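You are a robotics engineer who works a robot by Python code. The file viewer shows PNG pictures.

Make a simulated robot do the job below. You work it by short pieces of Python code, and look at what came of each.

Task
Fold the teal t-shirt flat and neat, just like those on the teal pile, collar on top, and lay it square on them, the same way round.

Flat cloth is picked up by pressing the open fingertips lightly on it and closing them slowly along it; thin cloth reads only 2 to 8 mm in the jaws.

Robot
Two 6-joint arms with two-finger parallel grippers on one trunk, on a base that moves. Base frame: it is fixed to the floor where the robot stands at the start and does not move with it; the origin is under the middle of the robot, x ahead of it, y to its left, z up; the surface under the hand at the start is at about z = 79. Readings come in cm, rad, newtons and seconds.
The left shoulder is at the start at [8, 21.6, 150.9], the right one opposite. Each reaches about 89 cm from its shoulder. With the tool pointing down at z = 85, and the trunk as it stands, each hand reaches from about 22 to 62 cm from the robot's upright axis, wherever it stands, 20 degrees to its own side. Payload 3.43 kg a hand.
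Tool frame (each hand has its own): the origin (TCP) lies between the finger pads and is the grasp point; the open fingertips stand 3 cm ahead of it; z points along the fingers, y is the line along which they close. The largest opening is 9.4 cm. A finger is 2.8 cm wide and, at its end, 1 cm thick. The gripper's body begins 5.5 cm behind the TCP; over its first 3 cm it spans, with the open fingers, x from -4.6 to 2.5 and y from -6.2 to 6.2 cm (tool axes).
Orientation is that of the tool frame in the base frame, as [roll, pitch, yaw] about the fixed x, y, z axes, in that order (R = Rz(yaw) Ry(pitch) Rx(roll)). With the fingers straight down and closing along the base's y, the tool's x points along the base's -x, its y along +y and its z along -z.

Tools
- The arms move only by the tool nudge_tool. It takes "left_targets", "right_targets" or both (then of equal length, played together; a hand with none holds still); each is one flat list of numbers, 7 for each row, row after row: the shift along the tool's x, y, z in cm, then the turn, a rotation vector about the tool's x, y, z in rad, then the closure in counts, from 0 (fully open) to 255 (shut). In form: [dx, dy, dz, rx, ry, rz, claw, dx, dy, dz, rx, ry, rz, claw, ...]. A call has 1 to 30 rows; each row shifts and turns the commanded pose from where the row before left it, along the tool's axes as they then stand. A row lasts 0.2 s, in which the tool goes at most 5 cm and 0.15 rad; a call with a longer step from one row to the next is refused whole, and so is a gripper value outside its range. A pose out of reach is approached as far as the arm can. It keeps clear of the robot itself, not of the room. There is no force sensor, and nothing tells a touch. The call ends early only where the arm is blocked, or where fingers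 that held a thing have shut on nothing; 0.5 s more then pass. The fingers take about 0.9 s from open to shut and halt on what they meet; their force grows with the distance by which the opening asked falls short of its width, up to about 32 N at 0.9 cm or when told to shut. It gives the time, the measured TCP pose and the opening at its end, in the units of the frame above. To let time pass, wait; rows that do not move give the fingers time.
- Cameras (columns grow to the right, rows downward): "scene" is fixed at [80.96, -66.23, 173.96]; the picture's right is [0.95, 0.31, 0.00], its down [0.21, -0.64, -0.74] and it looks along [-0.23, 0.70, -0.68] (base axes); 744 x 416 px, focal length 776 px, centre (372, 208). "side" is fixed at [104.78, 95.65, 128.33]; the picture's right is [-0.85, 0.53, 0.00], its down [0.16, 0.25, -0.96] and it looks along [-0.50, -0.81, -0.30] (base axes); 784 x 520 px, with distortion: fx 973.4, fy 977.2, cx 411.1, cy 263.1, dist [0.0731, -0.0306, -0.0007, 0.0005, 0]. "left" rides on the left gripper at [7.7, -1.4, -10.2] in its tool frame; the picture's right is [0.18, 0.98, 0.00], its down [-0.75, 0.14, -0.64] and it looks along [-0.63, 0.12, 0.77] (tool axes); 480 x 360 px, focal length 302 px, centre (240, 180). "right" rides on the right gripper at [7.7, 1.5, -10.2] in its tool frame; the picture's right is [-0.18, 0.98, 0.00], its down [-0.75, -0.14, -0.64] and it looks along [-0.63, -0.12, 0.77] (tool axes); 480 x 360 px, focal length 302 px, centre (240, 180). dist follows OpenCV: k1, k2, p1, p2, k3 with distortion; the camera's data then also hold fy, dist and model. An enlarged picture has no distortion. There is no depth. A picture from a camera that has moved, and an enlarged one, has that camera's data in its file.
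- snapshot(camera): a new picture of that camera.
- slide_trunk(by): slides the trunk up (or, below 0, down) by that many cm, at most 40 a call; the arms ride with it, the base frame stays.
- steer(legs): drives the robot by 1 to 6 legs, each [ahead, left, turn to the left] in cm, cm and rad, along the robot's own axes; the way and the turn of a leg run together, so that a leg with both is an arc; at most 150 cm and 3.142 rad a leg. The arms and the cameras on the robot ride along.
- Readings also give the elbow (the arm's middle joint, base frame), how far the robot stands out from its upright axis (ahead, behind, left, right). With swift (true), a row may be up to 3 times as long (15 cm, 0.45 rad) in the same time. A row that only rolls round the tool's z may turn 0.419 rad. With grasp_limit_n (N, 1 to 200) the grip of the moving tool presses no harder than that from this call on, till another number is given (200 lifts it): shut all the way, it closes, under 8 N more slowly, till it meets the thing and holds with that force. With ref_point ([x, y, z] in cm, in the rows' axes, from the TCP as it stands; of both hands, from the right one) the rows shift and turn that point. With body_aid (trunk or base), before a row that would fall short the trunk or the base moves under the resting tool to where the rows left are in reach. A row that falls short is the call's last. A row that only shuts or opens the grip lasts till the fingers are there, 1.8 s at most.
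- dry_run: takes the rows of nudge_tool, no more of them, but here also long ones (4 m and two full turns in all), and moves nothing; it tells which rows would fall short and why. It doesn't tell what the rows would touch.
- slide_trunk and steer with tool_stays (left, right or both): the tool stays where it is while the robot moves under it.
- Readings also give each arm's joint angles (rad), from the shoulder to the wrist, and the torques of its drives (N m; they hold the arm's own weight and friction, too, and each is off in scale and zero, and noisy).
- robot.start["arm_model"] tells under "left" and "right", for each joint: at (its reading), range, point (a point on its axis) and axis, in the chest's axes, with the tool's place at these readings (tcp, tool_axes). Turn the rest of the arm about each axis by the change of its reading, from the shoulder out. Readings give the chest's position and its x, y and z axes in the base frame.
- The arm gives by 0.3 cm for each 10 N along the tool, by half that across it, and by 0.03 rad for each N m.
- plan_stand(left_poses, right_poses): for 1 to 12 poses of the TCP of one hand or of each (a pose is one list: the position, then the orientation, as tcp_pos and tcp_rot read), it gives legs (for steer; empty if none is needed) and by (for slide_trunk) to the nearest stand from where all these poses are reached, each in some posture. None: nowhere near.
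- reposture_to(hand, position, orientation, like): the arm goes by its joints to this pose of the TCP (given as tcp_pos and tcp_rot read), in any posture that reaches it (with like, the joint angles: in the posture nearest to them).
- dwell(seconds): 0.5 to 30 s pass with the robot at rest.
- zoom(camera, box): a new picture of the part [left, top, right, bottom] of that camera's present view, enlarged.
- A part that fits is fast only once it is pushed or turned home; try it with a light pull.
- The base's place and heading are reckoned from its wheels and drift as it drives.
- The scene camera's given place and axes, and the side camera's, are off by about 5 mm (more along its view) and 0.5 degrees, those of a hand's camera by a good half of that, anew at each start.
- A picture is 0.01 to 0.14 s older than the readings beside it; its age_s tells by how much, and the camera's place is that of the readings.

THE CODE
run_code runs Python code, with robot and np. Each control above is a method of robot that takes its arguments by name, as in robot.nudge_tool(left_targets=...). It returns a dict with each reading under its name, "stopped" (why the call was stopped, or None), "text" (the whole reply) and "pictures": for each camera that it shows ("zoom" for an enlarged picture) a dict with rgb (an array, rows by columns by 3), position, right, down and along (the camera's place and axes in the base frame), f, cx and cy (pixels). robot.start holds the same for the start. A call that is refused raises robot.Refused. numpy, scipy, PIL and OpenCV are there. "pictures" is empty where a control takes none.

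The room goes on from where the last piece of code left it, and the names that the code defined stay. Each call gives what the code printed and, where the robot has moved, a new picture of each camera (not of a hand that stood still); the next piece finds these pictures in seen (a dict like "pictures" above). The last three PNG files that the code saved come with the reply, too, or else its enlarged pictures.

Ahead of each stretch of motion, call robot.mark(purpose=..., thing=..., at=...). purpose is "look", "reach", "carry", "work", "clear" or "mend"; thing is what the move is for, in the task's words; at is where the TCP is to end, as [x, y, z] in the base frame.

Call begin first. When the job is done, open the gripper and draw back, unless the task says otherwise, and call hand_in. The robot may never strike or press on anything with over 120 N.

Request:
begin()

```text
The code runs in /workdir/runs/start0.
time: 0.0
left_tcp_pos: [42.68, 28.87, 103.05]
left_tcp_rot: [3.142, 0.0, 3.142]
left_width: 9.41
left_joint angles: [0.208, 0.028, 0.0, 1.939, 0.0, -1.967, -0.208]
left_joint torques: [0.23, 9.46, 0.13, 7.26, -0.03, -0.07, -0.04]
left_elbow: [12.6, 22.5, 114.7]
right_tcp_pos: [48.88, -15.34, 105.52]
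right_tcp_rot: [-3.142, 0.0, 3.142]
right_width: 9.41
right_joint angles: [-0.152, 0.204, 0.0, 1.799, 0.0, -2.004, 0.152]
right_joint torques: [-0.26, 11.74, 0.87, 6.96, 0.08, -0.05, -0.03]
right_elbow: [18.8, -19.9, 116.1]
trunk travel left (down, up): [-84.0, 0.0]
robot x, y, heading: [-0.3, 0.03, -0.001]
stands out: [54.0, 33.0, 35.0, 30.0]
chest position: [0.03, -0.0, 150.84]
chest axes: [[1.0, 0.0, -0.0002], [0.0, 1.0, 0.0], [0.0002, 0.0, 1.0]]
at 0 s; pictures: scene, right, left, side
```

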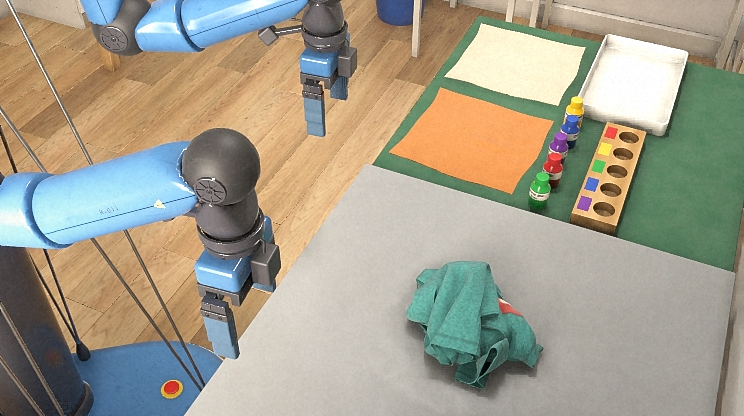

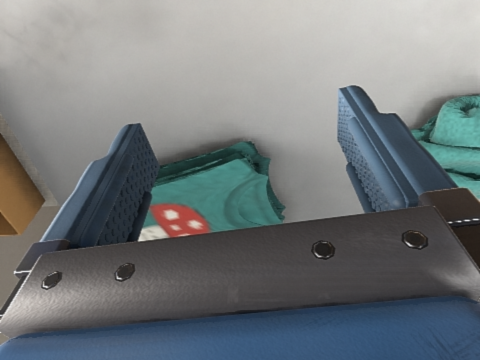

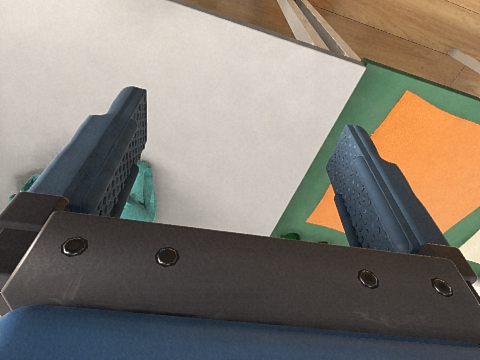

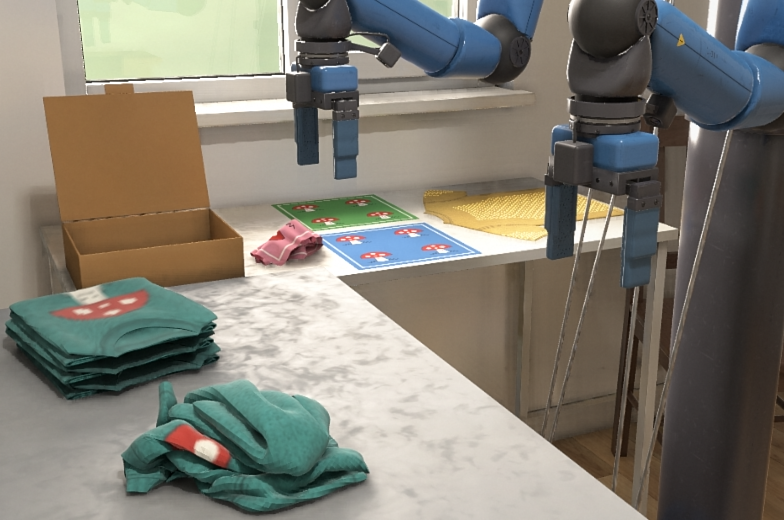

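```python
import numpy as np, cv2, json
from PIL import Image
print(robot.start.keys())
print(robot.start['arm_model'])
for k,v in robot.start['pictures'].items():
    print(k,{a:b for a,b in v.items() if a!='rgb'})
def save(p,name):
    Image.fromarray(p['rgb'] if isinstance(p,dict) else p).save(name)
z1=robot.zoom(camera='side',box=[0,250,250,420])['pictures']['zoom']; save(z1,'z1.png')
z2=robot.zoom(camera='side',box=[110,350,380,520])['pictures']['zoom']; save(z2,'z2.png')
z3=robot.zoom(camera='scene',box=[380,240,580,400])['pictures']['zoom']; save(z3,'z3.png')
print({a:b for a,b in z1.items() if a!='rgb'}, z1['rgb'].shape)
```

```text
dict_keys(['stopped', 'text', 'time', 'left_tcp_pos', 'left_tcp_rot', 'left_width', 'left_joint angles', 'left_joint torques', 'left_elbow', 'right_tcp_pos', 'right_tcp_rot', 'right_width', 'right_joint angles', 'right_joint torques', 'right_elbow', 'trunk travel left (down, up)', 'robot x, y, heading', 'stands out', 'chest position', 'chest axes', 'pictures', 'arm_model'])
{'left': {'at': [0.20787, 0.02723, 0.0, 1.93993, 0.00052, -1.96681, -0.20769], 'range': [[-1.8675, 1.8675], [-1.15192, 2.16421], [0.0, 0.0], [0.03491, 2.56563], [-2.86234, 2.86234], [-2.00713, 2.00713], [-3.00197, 3.00197]], 'point': [[7.97, 21.56, 10.21], [7.97, 21.56, 0.02], [8.26, 21.62, -10.85], [12.56, 22.53, -36.11], [23.13, 24.76, -35.6], [42.62, 28.87, -27.26], [42.63, 28.86, -34.26]], 'axis': [[-0.0002, 0.0, 1.0], [0.2063, -0.9785, 0.0], [0.0, 0.0, 0.0], [0.2063, -0.9785, 0.0], [-0.9026, -0.1903, -0.3862], [0.2062, -0.9785, 0.0004], [-0.0006, 0.0003, 1.0]], 'slides': [False, False, False, False, False, False, False], 'tcp': [42.64, 28.86, -47.76], 'tool_axes': [[-1.0, 0.0001, -0.0006], [0.0001, 1.0, -0.0003], [0.0006, -0.0003, -1.0]]}, 'right': {'at': [-0.15132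, 0.20368, 0.0, 1.79909, -0.00017, -2.00346, 0.15132], 'range': [[-1.8675, 1.8675], [-1.15192, 2.16421], [0.0, 0.0], [0.03491, 2.56563], [-2.86234, 2.86234], [-2.00713, 2.00713], [-3.00197, 3.00197]], 'point': [[7.97, -21.57, 10.21], [7.97, -21.57, 0.02], [10.15, -21.24, -10.63], [18.81, -19.92, -34.72], [29.46, -18.29, -33.83], [48.85, -15.34, -24.78], [48.84, -15.34, -31.78]], 'axis': [[0.0002, 0.0, -1.0], [0.1507, -0.9886, 0.0], [0.0, 0.0, 0.0], [0.1507, -0.9886, 0.0], [0.8977, 0.1368, 0.4188], [0.1506, -0.9886, 0.0002], [-0.0004, -0.0002, -1.0]], 'slides': [False, False, False, False, False, False, False], 'tcp': [48.84, -15.34, -45.28], 'tool_axes': [[-1.0, 0.0001, 0.0004], [0.0001, 1.0, -0.0002], [-0.0004, -0.0002, -1.0]]}}
scene {'position': array([ 80.96, -66.23, 173.96]), 'right': array([0.9498, 0.3129, 0.    ]), 'down': array([ 0.2121, -0.6437, -0.7353]), 'along': array([-0.2301,  0.6984, -0.6777]), 'f': 776.3, 'cx': 372.0, 'cy': 208.0, 'age_s': 0.052}
right {'position': array([ 41.1 , -13.82, 115.65]), 'right': array([ 0.1832,  0.9831, -0.0014]), 'down': array([ 0.7543, -0.1396,  0.6415]), 'along': array([ 0.6305, -0.1186, -0.7671]), 'f': 301.6, 'cx': 240.0, 'cy': 180.0, 'age_s': 0.026}
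left {'position': array([ 34.93,  27.37, 113.17]), 'right': array([-0.1853,  0.9827, -0.0012]), 'down': array([0.7535, 0.1428, 0.6418]), 'along': array([ 0.6309,  0.1181, -0.7668]), 'f': 301.6, 'cx': 240.0, 'cy': 180.0, 'age_s': 0.04}
side {'position': array([104.78,  95.65, 128.33]), 'right': array([-0.8503,  0.5264,  0.    ]), 'down': array([ 0.1554,  0.2511, -0.9554]), 'along': array([-0.5029, -0.8123, -0.2953]), 'f': 973.4, 'cx': 411.1, 'cy': 263.1, 'fy': 977.2, 'dist': array([ 0.0731, -0.0306, -0.0007,  0.0005,  0.    ]), 'model': 'radial', 'age_s': 0.116}
{'position': array([104.78,  95.65, 128.33]), 'right': array([-0.8503,  0.5264,  0.    ]), 'down': array([ 0.1554,  0.2511, -0.9554]), 'along': array([-0.5029, -0.8123, -0.2953]), 'f': 3002.0, 'cx': 1259.9, 'cy': 39.9, 'age_s': 0.116} (521, 784, 3)
at 0 s; pictures: z1.png, z2.png, z3.png
```

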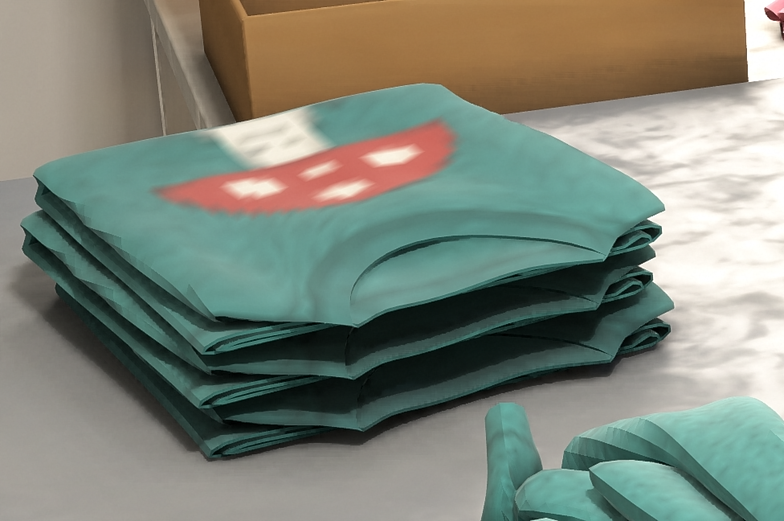

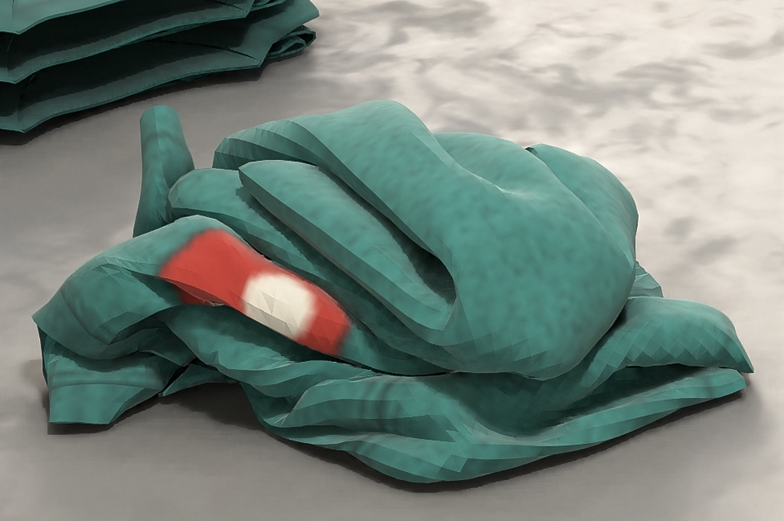

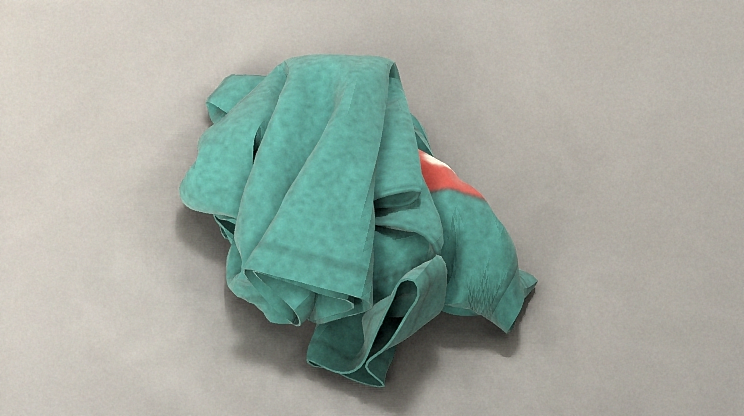

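```python
def ray(p,u,v):
    f=p['f']; fy=p.get('fy',f)
    x=(u-p['cx'])/f; y=(v-p['cy'])/fy
    if p.get('dist') is not None:
        K=np.array([[f,0,p['cx']],[0,fy,p['cy']],[0,0,1]])
        x,y=cv2.undistortPoints(np.array([[[u,v]]],float),K,np.array(p['dist'],float))[0,0]
    d=np.array(p['along'])+x*np.array(p['right'])+y*np.array(p['down'])
    return np.array(p['position'],float),d/np.linalg.norm(d)
def onz(p,u,v,z=79):
    o,d=ray(p,u,v); return o+d*(z-o[2])/d[2]
def proj(p,X):
    X=np.atleast_2d(np.array(X,float))-np.array(p['position'])
    x=X@np.array(p['right']);y=X@np.array(p['down']);zz=X@np.array(p['along'])
    x=x/zz;y=y/zz
    if p.get('dist') is not None:
        k1,k2,p1,p2,k3=p['dist']; r2=x*x+y*y; k=1+k1*r2+k2*r2*r2+k3*r2**3
        x,y=x*k+2*p1*x*y+p2*(r2+2*x*x), y*k+p1*(r2+2*y*y)+2*p2*x*y
    return np.stack([p['cx']+p['f']*x,p['cy']+p.get('fy',p['f'])*y],1)
def tri(*obs):
    A=np.zeros((3,3));b=np.zeros(3);L=[]
    for p,u,v in obs:
        o,d=ray(p,u,v);M=np.eye(3)-np.outer(d,d);A+=M;b+=M@o;L.append((o,M))
    X=np.linalg.solve(A,b)
    return X,[round(float(np.linalg.norm(M@(X-o))),2) for o,M in L]
def topview(p,x0,x1,y0,y1,z=79,s=8,grid=10):
    # picture: up = +x, left = +y
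    W=int((y1-y0)*s);H=int((x1-x0)*s)
    yy=y1-(np.arange(W)+.5)/s; xx=x1-(np.arange(H)+.5)/s
    Y,X=np.meshgrid(yy,xx)
    uv=proj(p,np.stack([X.ravel(),Y.ravel(),np.full(X.size,z)],1)).astype(np.float32)
    im=cv2.remap(np.ascontiguousarray(p['rgb']),uv[:,0].reshape(H,W),uv[:,1].reshape(H,W),cv2.INTER_CUBIC)
    if grid:
        ov=im.copy()
        for x in range(int(np.ceil(x0/grid))*grid,int(x1)+1,grid):
            r=int((x1-x)*s);cv2.line(ov,(0,r),(W,r),(255,255,0),1);cv2.putText(im,str(x),(2,r-2),0,.4,(255,0,0),1);cv2.putText(ov,str(x),(2,r-2),0,.4,(255,0,0),1)
        for y in range(int(np.ceil(y0/grid))*grid,int(y1)+1,grid):
            c=int((y1-y)*s);cv2.line(ov,(c,0),(c,H),(255,255,0),1);cv2.putText(im,str(y),(c+2,12),0,.4,(255,0,0),1);cv2.putText(ov,str(y),(c+2,12),0,.4,(255,0,0),1)
        im=cv2.addWeighted(im,.65,ov,.35,0)
    return im
P0=robot.start['pictures']
np.set_printoptions(precision=2,suppress=True)
save(topview(P0['scene'],10,120,-70,100,s=5),'t1.png')
save(topview(P0['side'],10,120,-90,80,s=5),'t2.png')
save(topview(P0['right'],10,120,-90,80,s=5),'t3.png')
for n,(u,v) in dict(a=(215,320),b=(663,208),c=(437,84),d=(35,172)).items():
    print(n,[onz(z1,u,v,z) for z in (84,85,86)])
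print(onz(z1,212,459,79),onz(z1,670,332,79.5))
```

```text
a [array([ 82.59, -16.44,  84.  ]), array([ 83.09, -13.91,  85.  ]), array([ 83.59, -11.38,  86.  ])]
b [array([ 63.46, -19.1 ,  84.  ]), array([ 64.39, -16.51,  85.  ]), array([ 65.32, -13.93,  86.  ])]
c [array([ 66.44, -40.91,  84.  ]), array([ 67.31, -37.83,  85.  ]), array([ 68.17, -34.75,  86.  ])]
d [array([ 85.18, -37.87,  84.  ]), array([ 85.63, -34.86,  85.  ]), array([ 86.07, -31.84,  86.  ])]
[ 83.56 -14.94  79.  ] [ 64.45 -16.45  79.5 ]
at 0 s; pictures: t1.png, t2.png, t3.png
```

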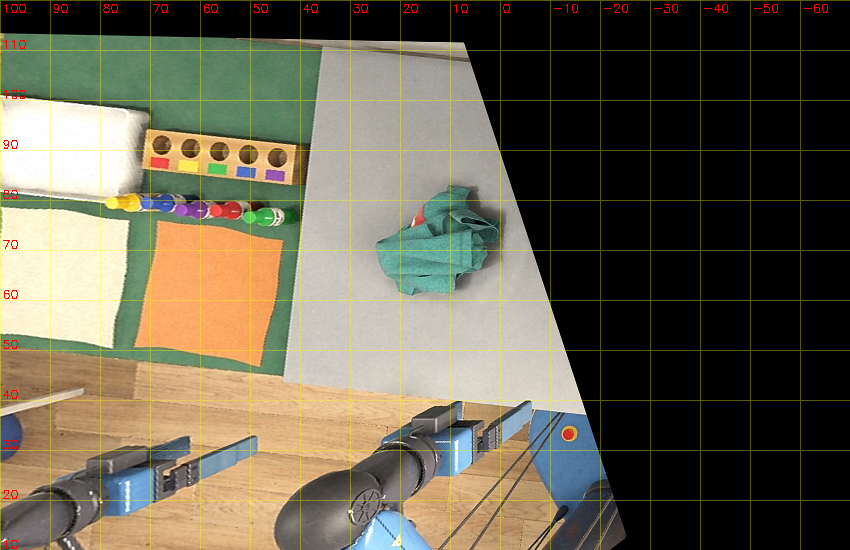

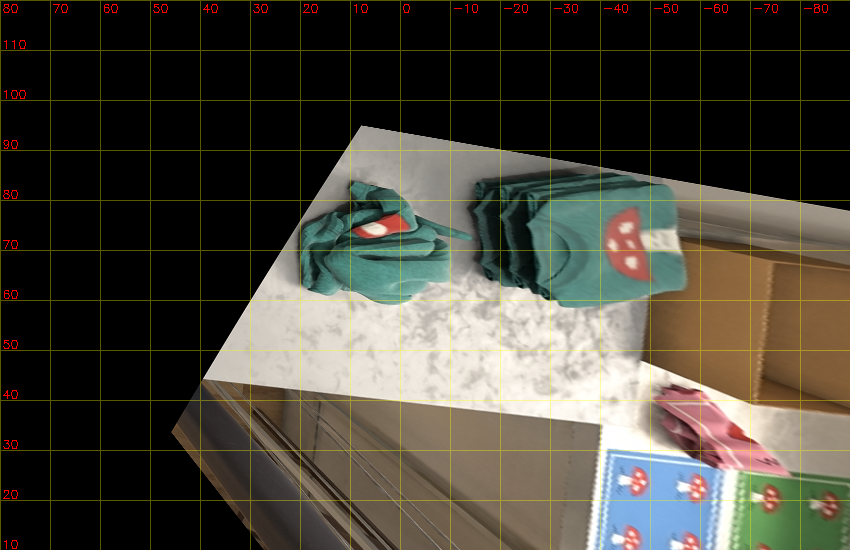

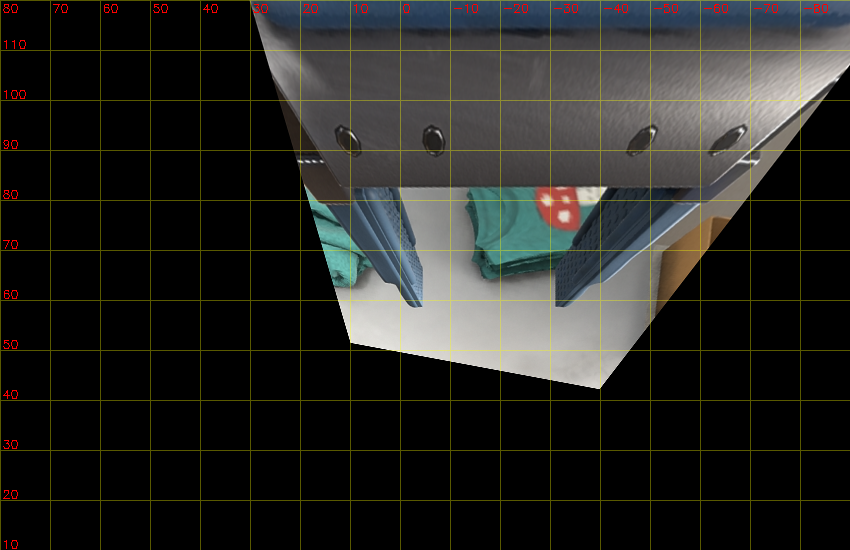

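```python
za=robot.zoom(camera='side',box=[0,305,130,405])['pictures']['zoom']; save(za,'z1.png')
zb=robot.zoom(camera='side',box=[110,295,240,385])['pictures']['zoom']; save(zb,'z2.png')
zc=robot.zoom(camera='right',box=[130,125,300,250])['pictures']['zoom']; save(zc,'z3.png')
```

```text
at 0 s; pictures: z1.png, z2.png, z3.png
```

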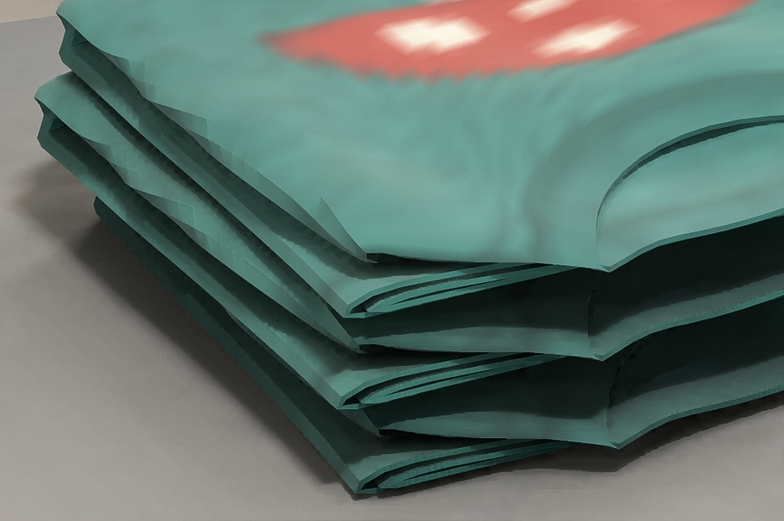

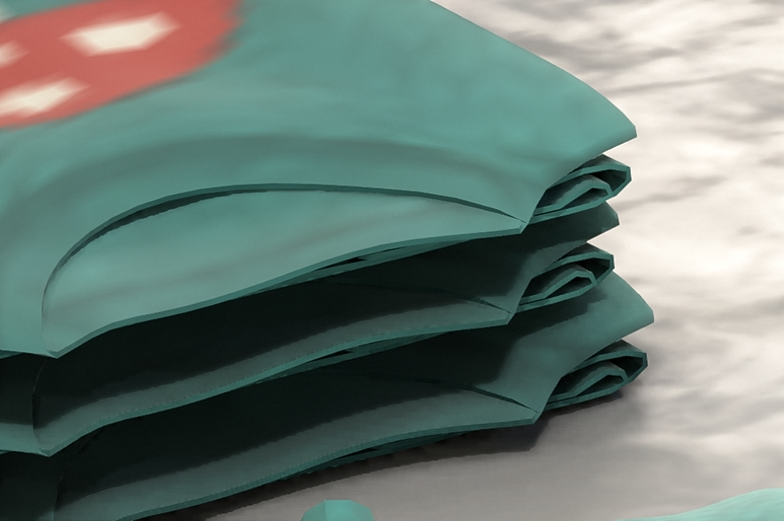

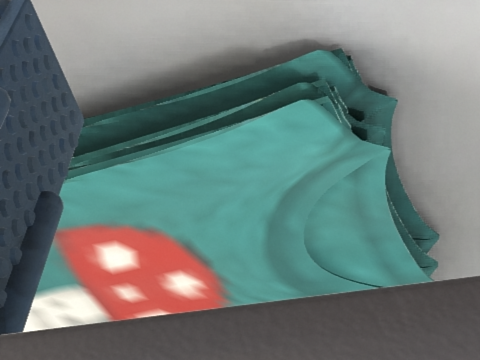

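```python
import time
def zoom(cam,box,name=None,scale=1,gamma=1):
    z=robot.zoom(camera=cam,box=[int(b) for b in box])['pictures']['zoom']
    if name:
        im=z['rgb']
        if gamma!=1: im=(255*(im/255.)**gamma).astype(np.uint8)
        if scale!=1: im=cv2.resize(im,None,fx=scale,fy=scale,interpolation=cv2.INTER_CUBIC)
        save(im,name)
    return z
za=zoom('scene',[440,320,564,395],'z1.png',1.5,.8)
zb=zoom('scene',[395,300,519,375],'z2.png',1.5,.8)
zc=zoom('side',[115,405,245,500],'z3.png',1.4,.8)
```

```text
at 0 s; pictures: z1.png, z2.png, z3.png
```

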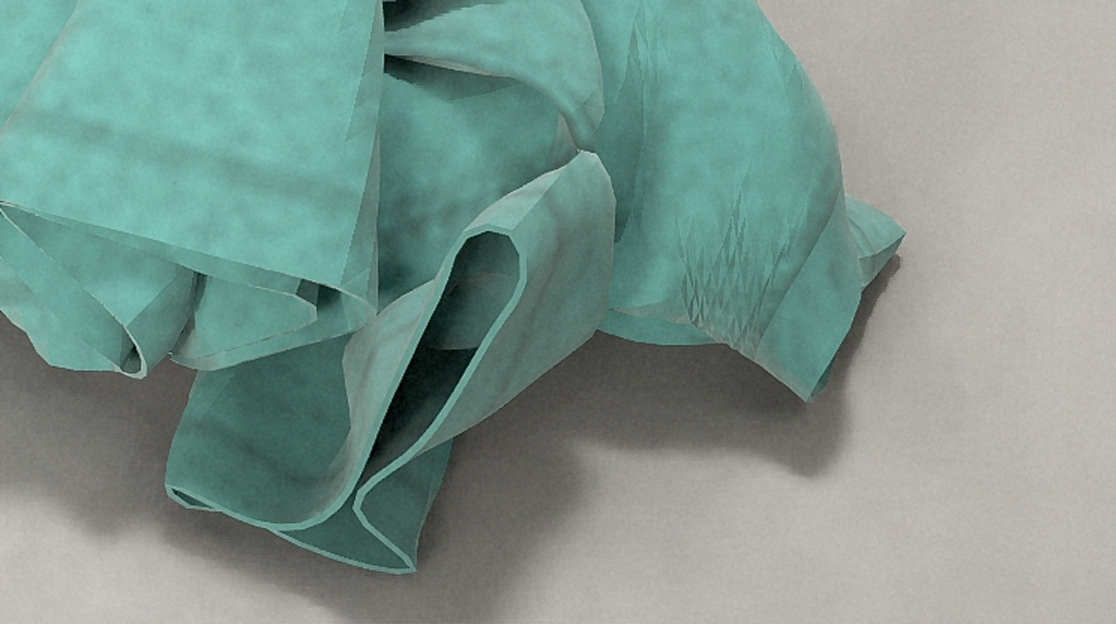

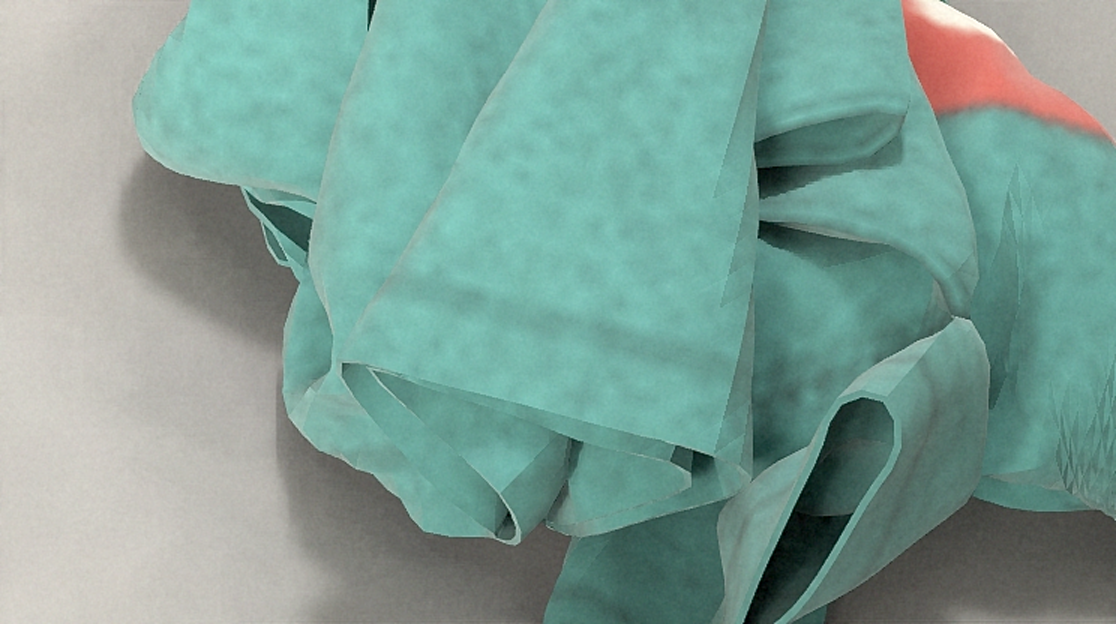

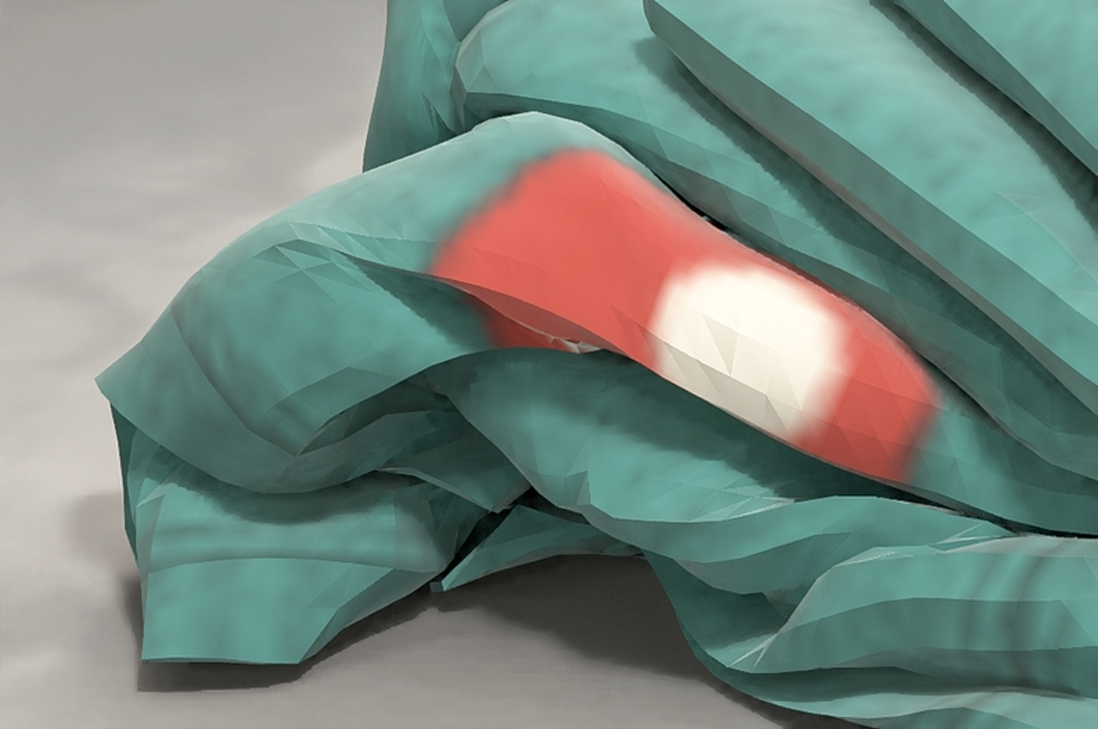

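```python
from scipy.spatial.transform import Rotation as Rot, Slerp
from scipy.optimize import least_squares
AM=robot.start['arm_model']
def fk_chest(h,q):
    m=AM[h];R=np.eye(3);t=np.zeros(3);pts=[]
    for i in range(7):
        p=np.array(m['point'][i]);a=np.array(m['axis'][i])
        pts.append(R@p+t)
        if np.linalg.norm(a)<.5: continue
        Ri=Rot.from_rotvec(a/np.linalg.norm(a)*(q[i]-m['at'][i])).as_matrix()
        t=R@(p-Ri@p)+t;R=R@Ri
    return R@np.array(m['tcp'])+t,R@np.array(m['tool_axes']).T,np.array(pts)
def Rz(a): return Rot.from_euler('z',a).as_matrix()
def fk(h,q,st):
    p,R,pts=fk_chest(h,q);B=Rz(st[2]);o=np.array([st[0],st[1],st[3]])
    return B@p+o,B@R,pts@B.T+o
IDX=[0,1,3,4,5,6]
def ik(h,p,R,st,q0=None):
    m=AM[h];q0=np.array(m['at'] if q0 is None else q0,float);rg=np.array(m['range'])[IDX]
    def f(x):
        q=np.zeros(7);q[IDX]=x;pp,RR,_=fk(h,q,st)
        return np.r_[pp-p,20*Rot.from_matrix(RR@R.T).as_rotvec()]
    s=least_squares(f,np.clip(q0[IDX],rg[:,0]+1e-4,rg[:,1]-1e-4),bounds=(rg[:,0],rg[:,1]),max_nfev=40)
    q=np.zeros(7);q[IDX]=s.x
    return q,np.linalg.norm(s.fun)
for h in('left','right'):
    print(fk(h,robot.start[h+'_joint angles'],(0.03,0,0,150.84))[0])
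S=P0['scene'];D=P0['side']
print('table corner',onz(S,363,164),'edge',onz(S,186,414),'far corner',onz(S,733,272))
print('side edge',onz(D,337,277),onz(D,634,519))
print('green bottle',onz(S,537,208),onz(S,537,174,87),'rack',onz(S,572,225),onz(S,614,235))
zs=zoom('scene',[0,100,300,416],'z1.png',1.6)
zs2=zoom('side',[480,100,784,520],'z2.png',1.6)
```

```text
[ 42.69  28.88 103.08]
[ 48.87 -15.31 105.57]
table corner [43.17 42.95 79.  ] edge [ 37.29 -16.99  79.  ] far corner [110.42  35.48  79.  ]
side edge [ 35.15 -39.9   79.  ] [45.28 38.7  79.  ]
green bottle [77.01 40.95 79.  ] [75.91 40.61 87.  ] rack [83.59 38.46 79.  ] [90.87 38.22 79.  ]
at 0 s; pictures: z1.png, z2.png
```

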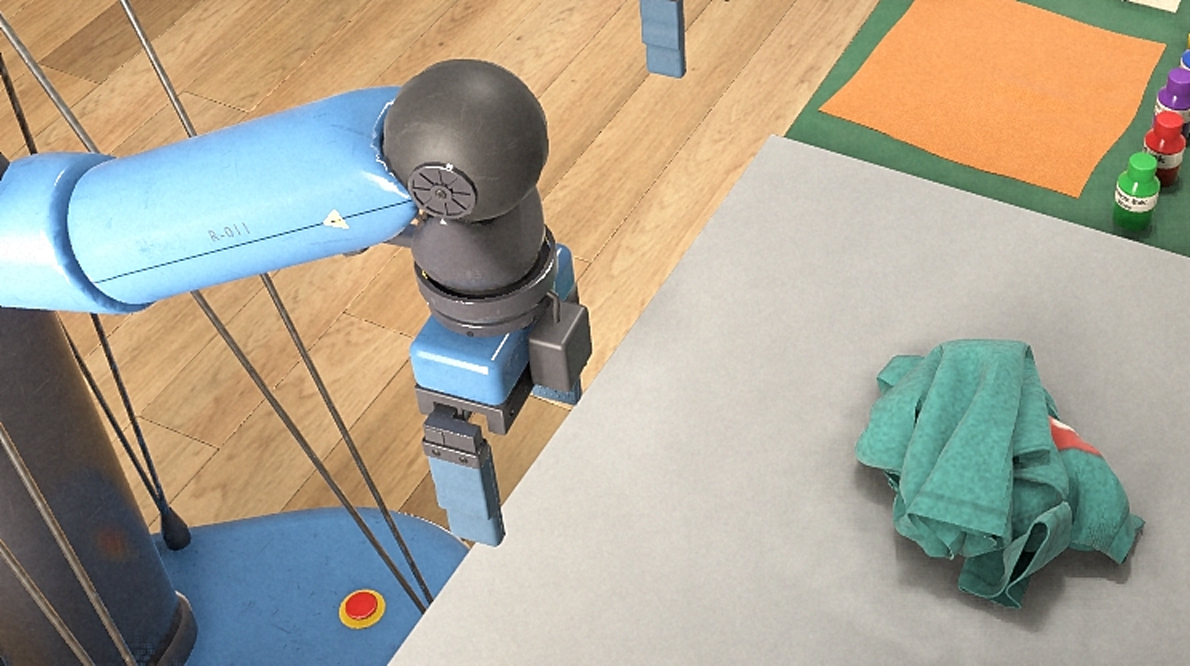

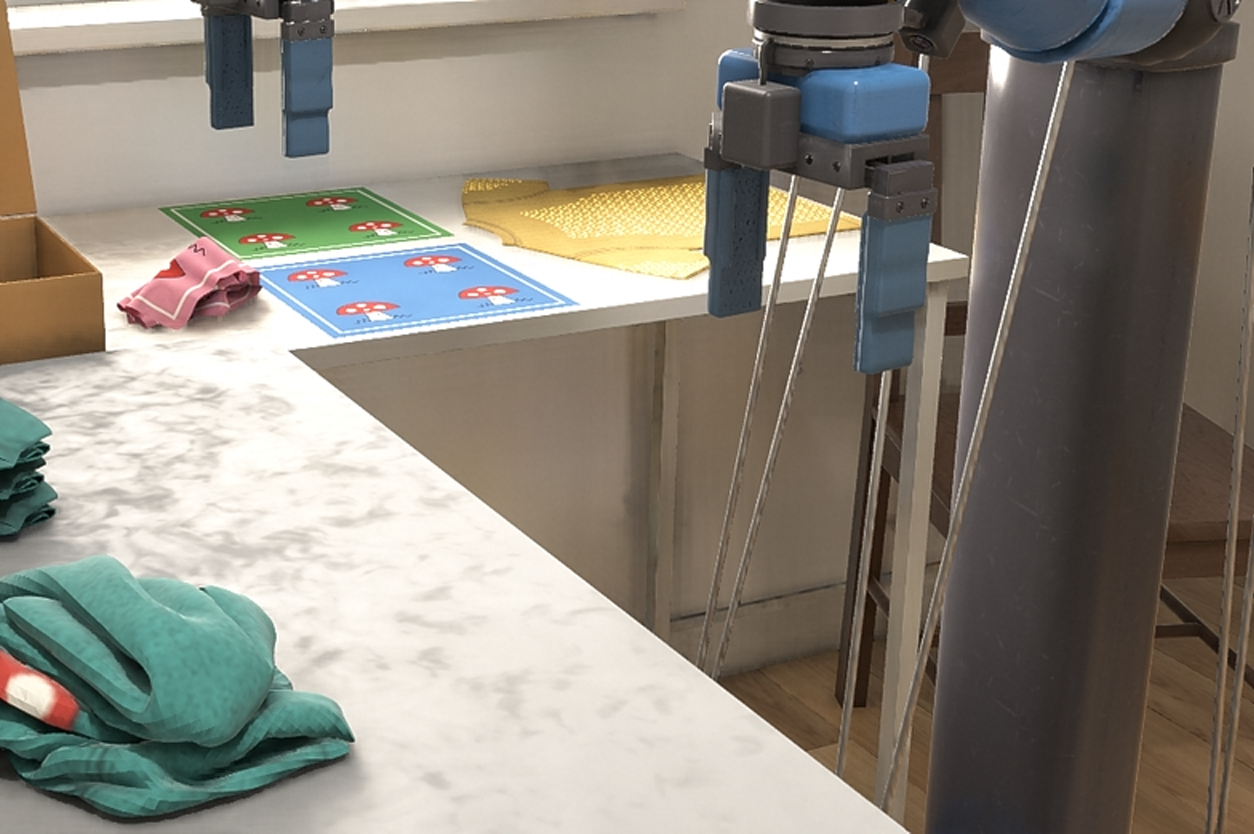

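```python
def plane(p,a,b):
    o,d1=ray(p,*a);_,d2=ray(p,*b);n=np.cross(d1,d2);n/=np.linalg.norm(n);return n,n@o
def line_at_z(pl1,pl2,z):
    return np.linalg.solve(np.array([pl1[0],pl2[0],[0,0,1]]),[pl1[1],pl2[1],z])
k=1.6
A=[plane(zs,(195/k,295/k),(422/k,610/k)),plane(zs,(265/k,278/k),(430/k,600/k))]
B=[plane(zs2,(795/k,180/k),(702/k,660/k)),plane(zs2,(838/k,192/k),(716/k,675/k)),plane(zs2,(885/k,375/k),(843/k,770/k)),plane(zs2,(1068/k,65/k),(884/k,805/k))]
for i,a in enumerate(A):
    for j,b in enumerate(B):
        print(i,j,[line_at_z(a,b,z) for z in (25,79,110)])
# heap landmarks
print('neck pt',tri((za,810/1.5,400/1.5),(zc,98/1.4,380/1.4)))
print('collar low',tri((za,905/1.5,235/1.5),(zc,145/1.4,660/1.4)))
print('sleeve top',tri((za,490/1.5,232/1.5),(z2,160,108)))
print('cuff L',tri((z3,207,100),(z2,750,372)))
# fingertip check
for h in ('left','right'):
    p=np.array(robot.start[h+'_tcp_pos'])
    tips=[p+[dx,dy,-3] for dy in (-5.7,5.7) for dx in (-1.4,1.4)]
    print(h,proj(zs,tips)*k,proj(zs2,tips)*k)
```

```text
0 0 [array([34.06,  3.14, 25.  ]), array([20.04, -1.09, 79.  ]), array([ 11.99,  -3.51, 110.  ])]
0 1 [array([34.94,  2.55, 25.  ]), array([18.35,  0.05, 79.  ]), array([  8.83,  -1.38, 110.  ])]
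0 2 [array([22.08, 11.22, 25.  ]), array([12.28,  4.15, 79.  ]), array([  6.65,   0.09, 110.  ])]
0 3 [array([22.91, 10.66, 25.  ]), array([ 6.96,  7.73, 79.  ]), array([ -2.19,   6.05, 110.  ])]
1 0 [array([32.65,  1.69, 25.  ]), array([22.38,  1.33, 79.  ]), array([ 16.49,   1.13, 110.  ])]
1 1 [array([33.38,  1.05, 25.  ]), array([20.97,  2.57, 79.  ]), array([ 13.84,   3.44, 110.  ])]
1 2 [array([21.91, 11.07, 25.  ]), array([15.55,  7.3 , 79.  ]), array([ 11.89,   5.14, 110.  ])]
1 3 [array([22.63, 10.44, 25.  ]), array([11.17, 11.12, 79.  ]), array([  4.59,  11.52, 110.  ])]
neck pt (array([82.46,  4.58, 80.64]), [0.41, 0.41])
collar low (array([83.47,  9.71, 79.32]), [0.38, 0.38])
sleeve top (array([76.69,  2.03, 86.22]), [0.37, 0.37])
cuff L (array([61.31, 17.81, 78.61]), [0.39, 0.39])
left [[652.95  71.39]
 [688.19  78.58]
 [705.97 -11.59]
 [739.3   -5.25]] [[748.4  302.94]
 [705.49 311.3 ]
 [910.29 362.77]
 [865.46 372.96]]
right [[454.21 532.23]
 [501.73 545.64]
 [542.6  381.41]
 [586.74 392.68]] [[249.25 122.68]
 [211.53 127.02]
 [330.68 153.09]
 [291.01 158.12]]
at 0 s; pictures: none, as the robot has not moved
```

```python
RD=np.diag([-1.,1,-1])
def ori(yaw=0,tilt=0,roll=0):
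    # degrees: yaw of the lean direction, lean forward from straight down, spin of the hand (as a world yaw when upright)
    return Rz(np.radians(yaw))@Rot.from_euler('y',-np.radians(tilt)).as_matrix()@Rz(np.radians(roll))@RD
ST={'r':robot.start};CMD={};CLAW={'left':0,'right':0}
def pose(h):
    r=ST['r'];return np.array(r[h+'_tcp_pos'],float),Rot.from_euler('xyz',r[h+'_tcp_rot']).as_matrix()
def stand():
    r=ST['r'];c=r['chest position'];return (c[0],c[1],np.arctan2(r['chest axes'][0][1],r['chest axes'][0][0]),c[2])
def sync(hs=('left','right')):
    for h in hs: CMD[h]=pose(h)
def report(r):
    ST['r']=r
    print('t',r['time'],'stopped',r['stopped'],'base',r['robot x, y, heading'],'chest z',r['chest position'][2])
    for h in('left','right'):
        e=pose(h)[0]-CMD[h][0]
        print(' ',h,r[h+'_tcp_pos'],r[h+'_tcp_rot'],'w',r[h+'_width'],'err',e,'q',r[h+'_joint angles'],'tau',r[h+'_joint torques'])
def body(r):
    ST['r']=r;sync();report(r);return r
sync()
robot.mark(purpose='reach',thing='teal t-shirt',at=[61,35,103])
t0=time.time()
r=body(robot.steer(legs=[[15.8,10.8,-0.098]]))
print(time.time()-t0);print(r['text'])
```

```text
t 2.6 stopped None base [15.9, 10.06, -0.095] chest z 150.84
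  left [61.18, 34.71, 102.97] [-3.14, -0.002, 3.047] w 9.41 err [0. 0. 0.] q [0.208, 0.028, 0.0, 1.941, 0.0, -1.967, -0.208] tau [0.29, 9.65, 0.06, 6.93, 0.01, -0.16, -0.04]
  right [63.18, -9.88, 105.47] [-3.14, -0.002, 3.047] w 9.41 err [0. 0. 0.] q [-0.152, 0.204, 0.0, 1.799, 0.0, -2.004, 0.152] tau [-0.34, 12.13, 0.72, 6.51, 0.06, -0.17, -0.01]
1.082728385925293
time: 2.6
left_tcp_pos: [61.18, 34.71, 102.97]
left_tcp_rot: [-3.14, -0.002, 3.047]
left_width: 9.41
left_joint angles: [0.208, 0.028, 0.0, 1.941, 0.0, -1.967, -0.208]
left_joint torques: [0.29, 9.65, 0.06, 6.93, 0.01, -0.16, -0.04]
left_elbow: [30.5, 31.2, 114.7]
right_tcp_pos: [63.18, -9.88, 105.47]
right_tcp_rot: [-3.14, -0.002, 3.047]
right_width: 9.41
right_joint angles: [-0.152, 0.204, 0.0, 1.799, 0.0, -2.004, 0.152]
right_joint torques: [-0.34, 12.13, 0.72, 6.51, 0.06, -0.17, -0.01]
right_elbow: [32.7, -11.7, 116.1]
trunk travel left (down, up): [-84.0, 0.0]
robot x, y, heading: [15.9, 10.06, -0.095]
stands out: [54.0, 40.0, 38.0, 38.0]
chest position: [16.06, 10.03, 150.84]
chest axes: [[0.9955, -0.0944, -0.0014], [0.0944, 0.9955, -0.0007], [0.0015, 0.0006, 1.0]]
at 3 s; pictures: scene, right, left, side
```

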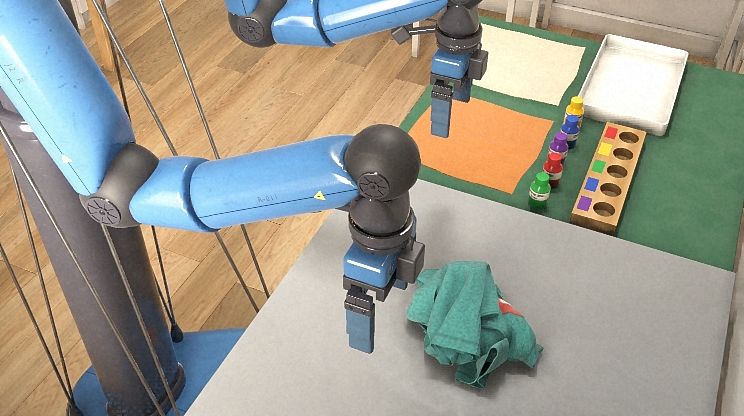

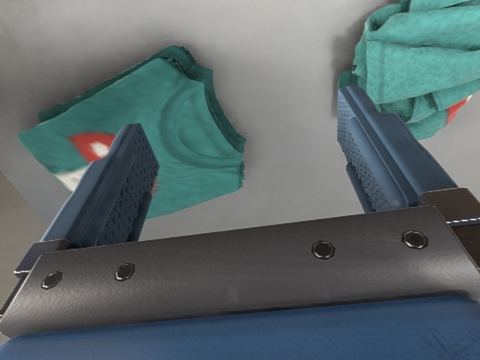

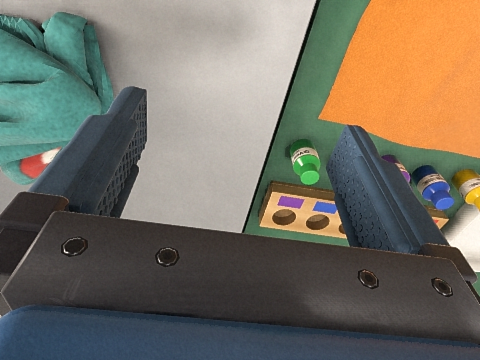

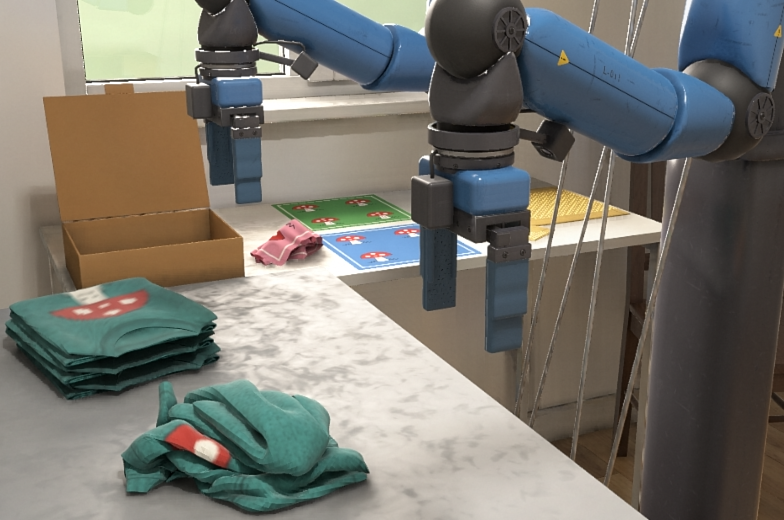

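```python
P1=dict(seen)
zr_pile=zoom('right',[10,35,260,225],'z1.png',2)
zr_h=zoom('right',[320,0,480,150],'z2.png',2)
zl_h=zoom('left',[0,0,160,200],'z3.png',2)
print(zr_pile['rgb'].shape,zr_h['rgb'].shape,zl_h['rgb'].shape)
```

```text
(360, 480, 3) (360, 480, 3) (360, 480, 3)
at 3 s; pictures: z1.png, z2.png, z3.png
```

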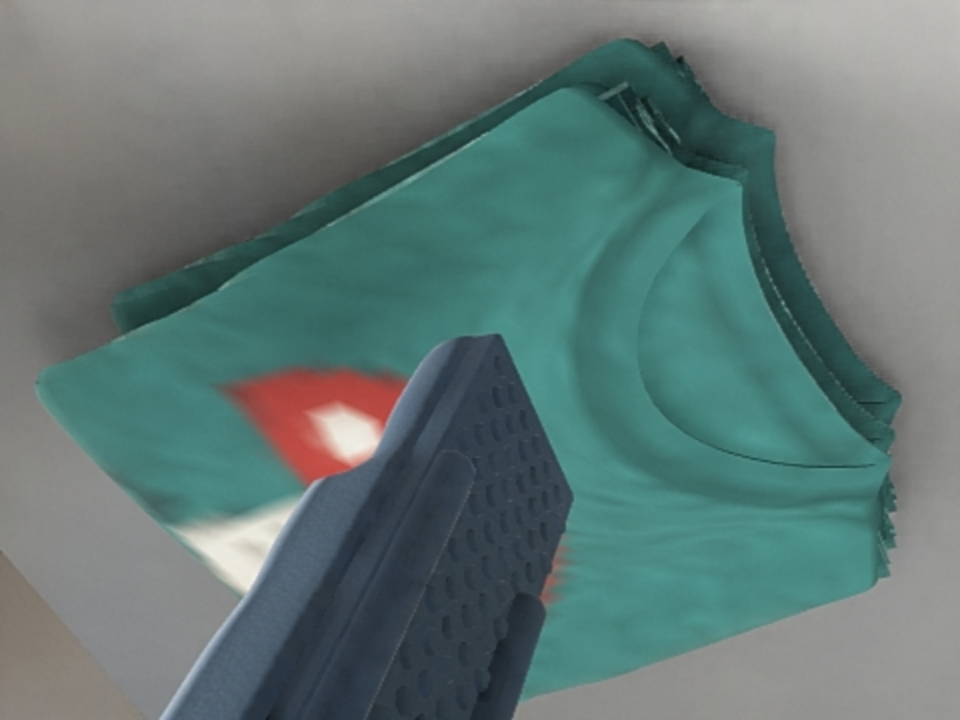

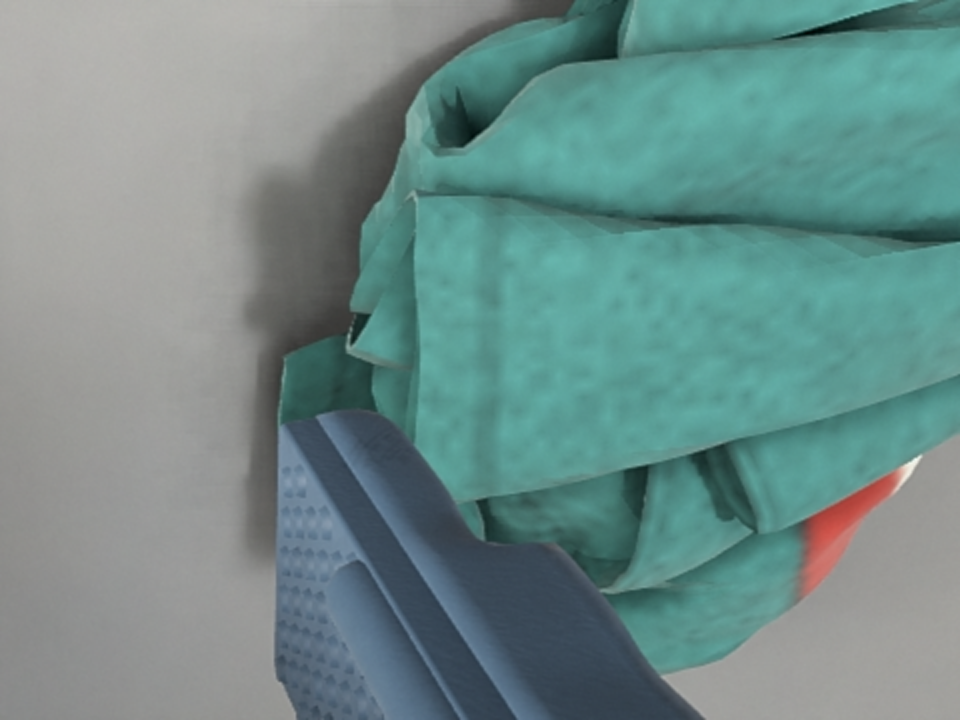

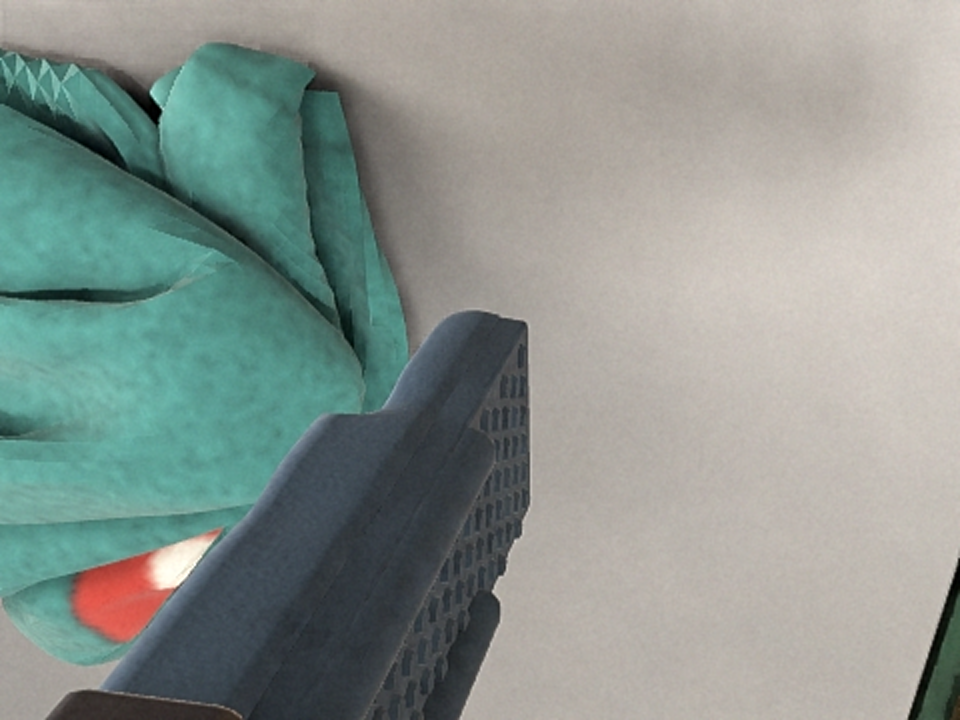

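```python
for n,a,b in [('a',(217,320),(876,587)),('n1',(358,326),(890,457)),('n2',(604,261),(741,182)),('b',(664,208),(580,88)),('c',(440,85),(37,383))]:
    print(n,tri((z1,*a),(zr_pile,b[0]/2,b[1]/2)))
zc0=dict(P0['right'])
print('n2 by two hand views',tri((P0['right'],268.5,177.3),(zr_pile,741/2,182/2)))
print('cuffL',tri((z2,750,372),(zl_h,315/2,72/2)),tri((z2,745,390),(zl_h,338/2,93/2)))
print('hem corner',tri((z3,244,270),(zr_h,416/2,196/2)))
print('sleeve corner',tri((z3,307,361),(zr_h,285/2,357/2)))
save(np.hstack([topview(P1['right'],55,95,-45,-5,z=84.5,s=15,grid=5),topview(z1,55,95,-45,-5,z=84.5,s=15,grid=5)]),'t1.png')
save(np.hstack([topview(P1['left'],50,100,20,70,z=79,s=12,grid=5),topview(P1['scene'],50,100,20,70,z=79,s=12,grid=5)]),'t2.png')
```

```text
a (array([ 82.6 , -15.54,  84.24]), [0.13, 0.13])
n1 (array([ 77.72, -13.67,  83.53]), [0.24, 0.24])
n2 (array([ 67.22, -15.22,  83.56]), [0.28, 0.28])
b (array([ 63.39, -18.36,  84.13]), [0.29, 0.29])
c (array([ 66.79, -38.74,  84.51]), [0.16, 0.16])
n2 by two hand views (array([ 66.42, -14.76,  85.09]), [0.04, 0.04])
cuffL (array([62.1 , 18.88, 79.03]), [0.2, 0.2]) (array([62.62, 19.34, 78.75]), [0.14, 0.14])
hem corner (array([67.37,  2.1 , 83.51]), [0.03, 0.03])
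sleeve corner (array([71.77,  0.03, 79.7 ]), [0.0, 0.0])
at 3 s; pictures: t1.png, t2.png
```

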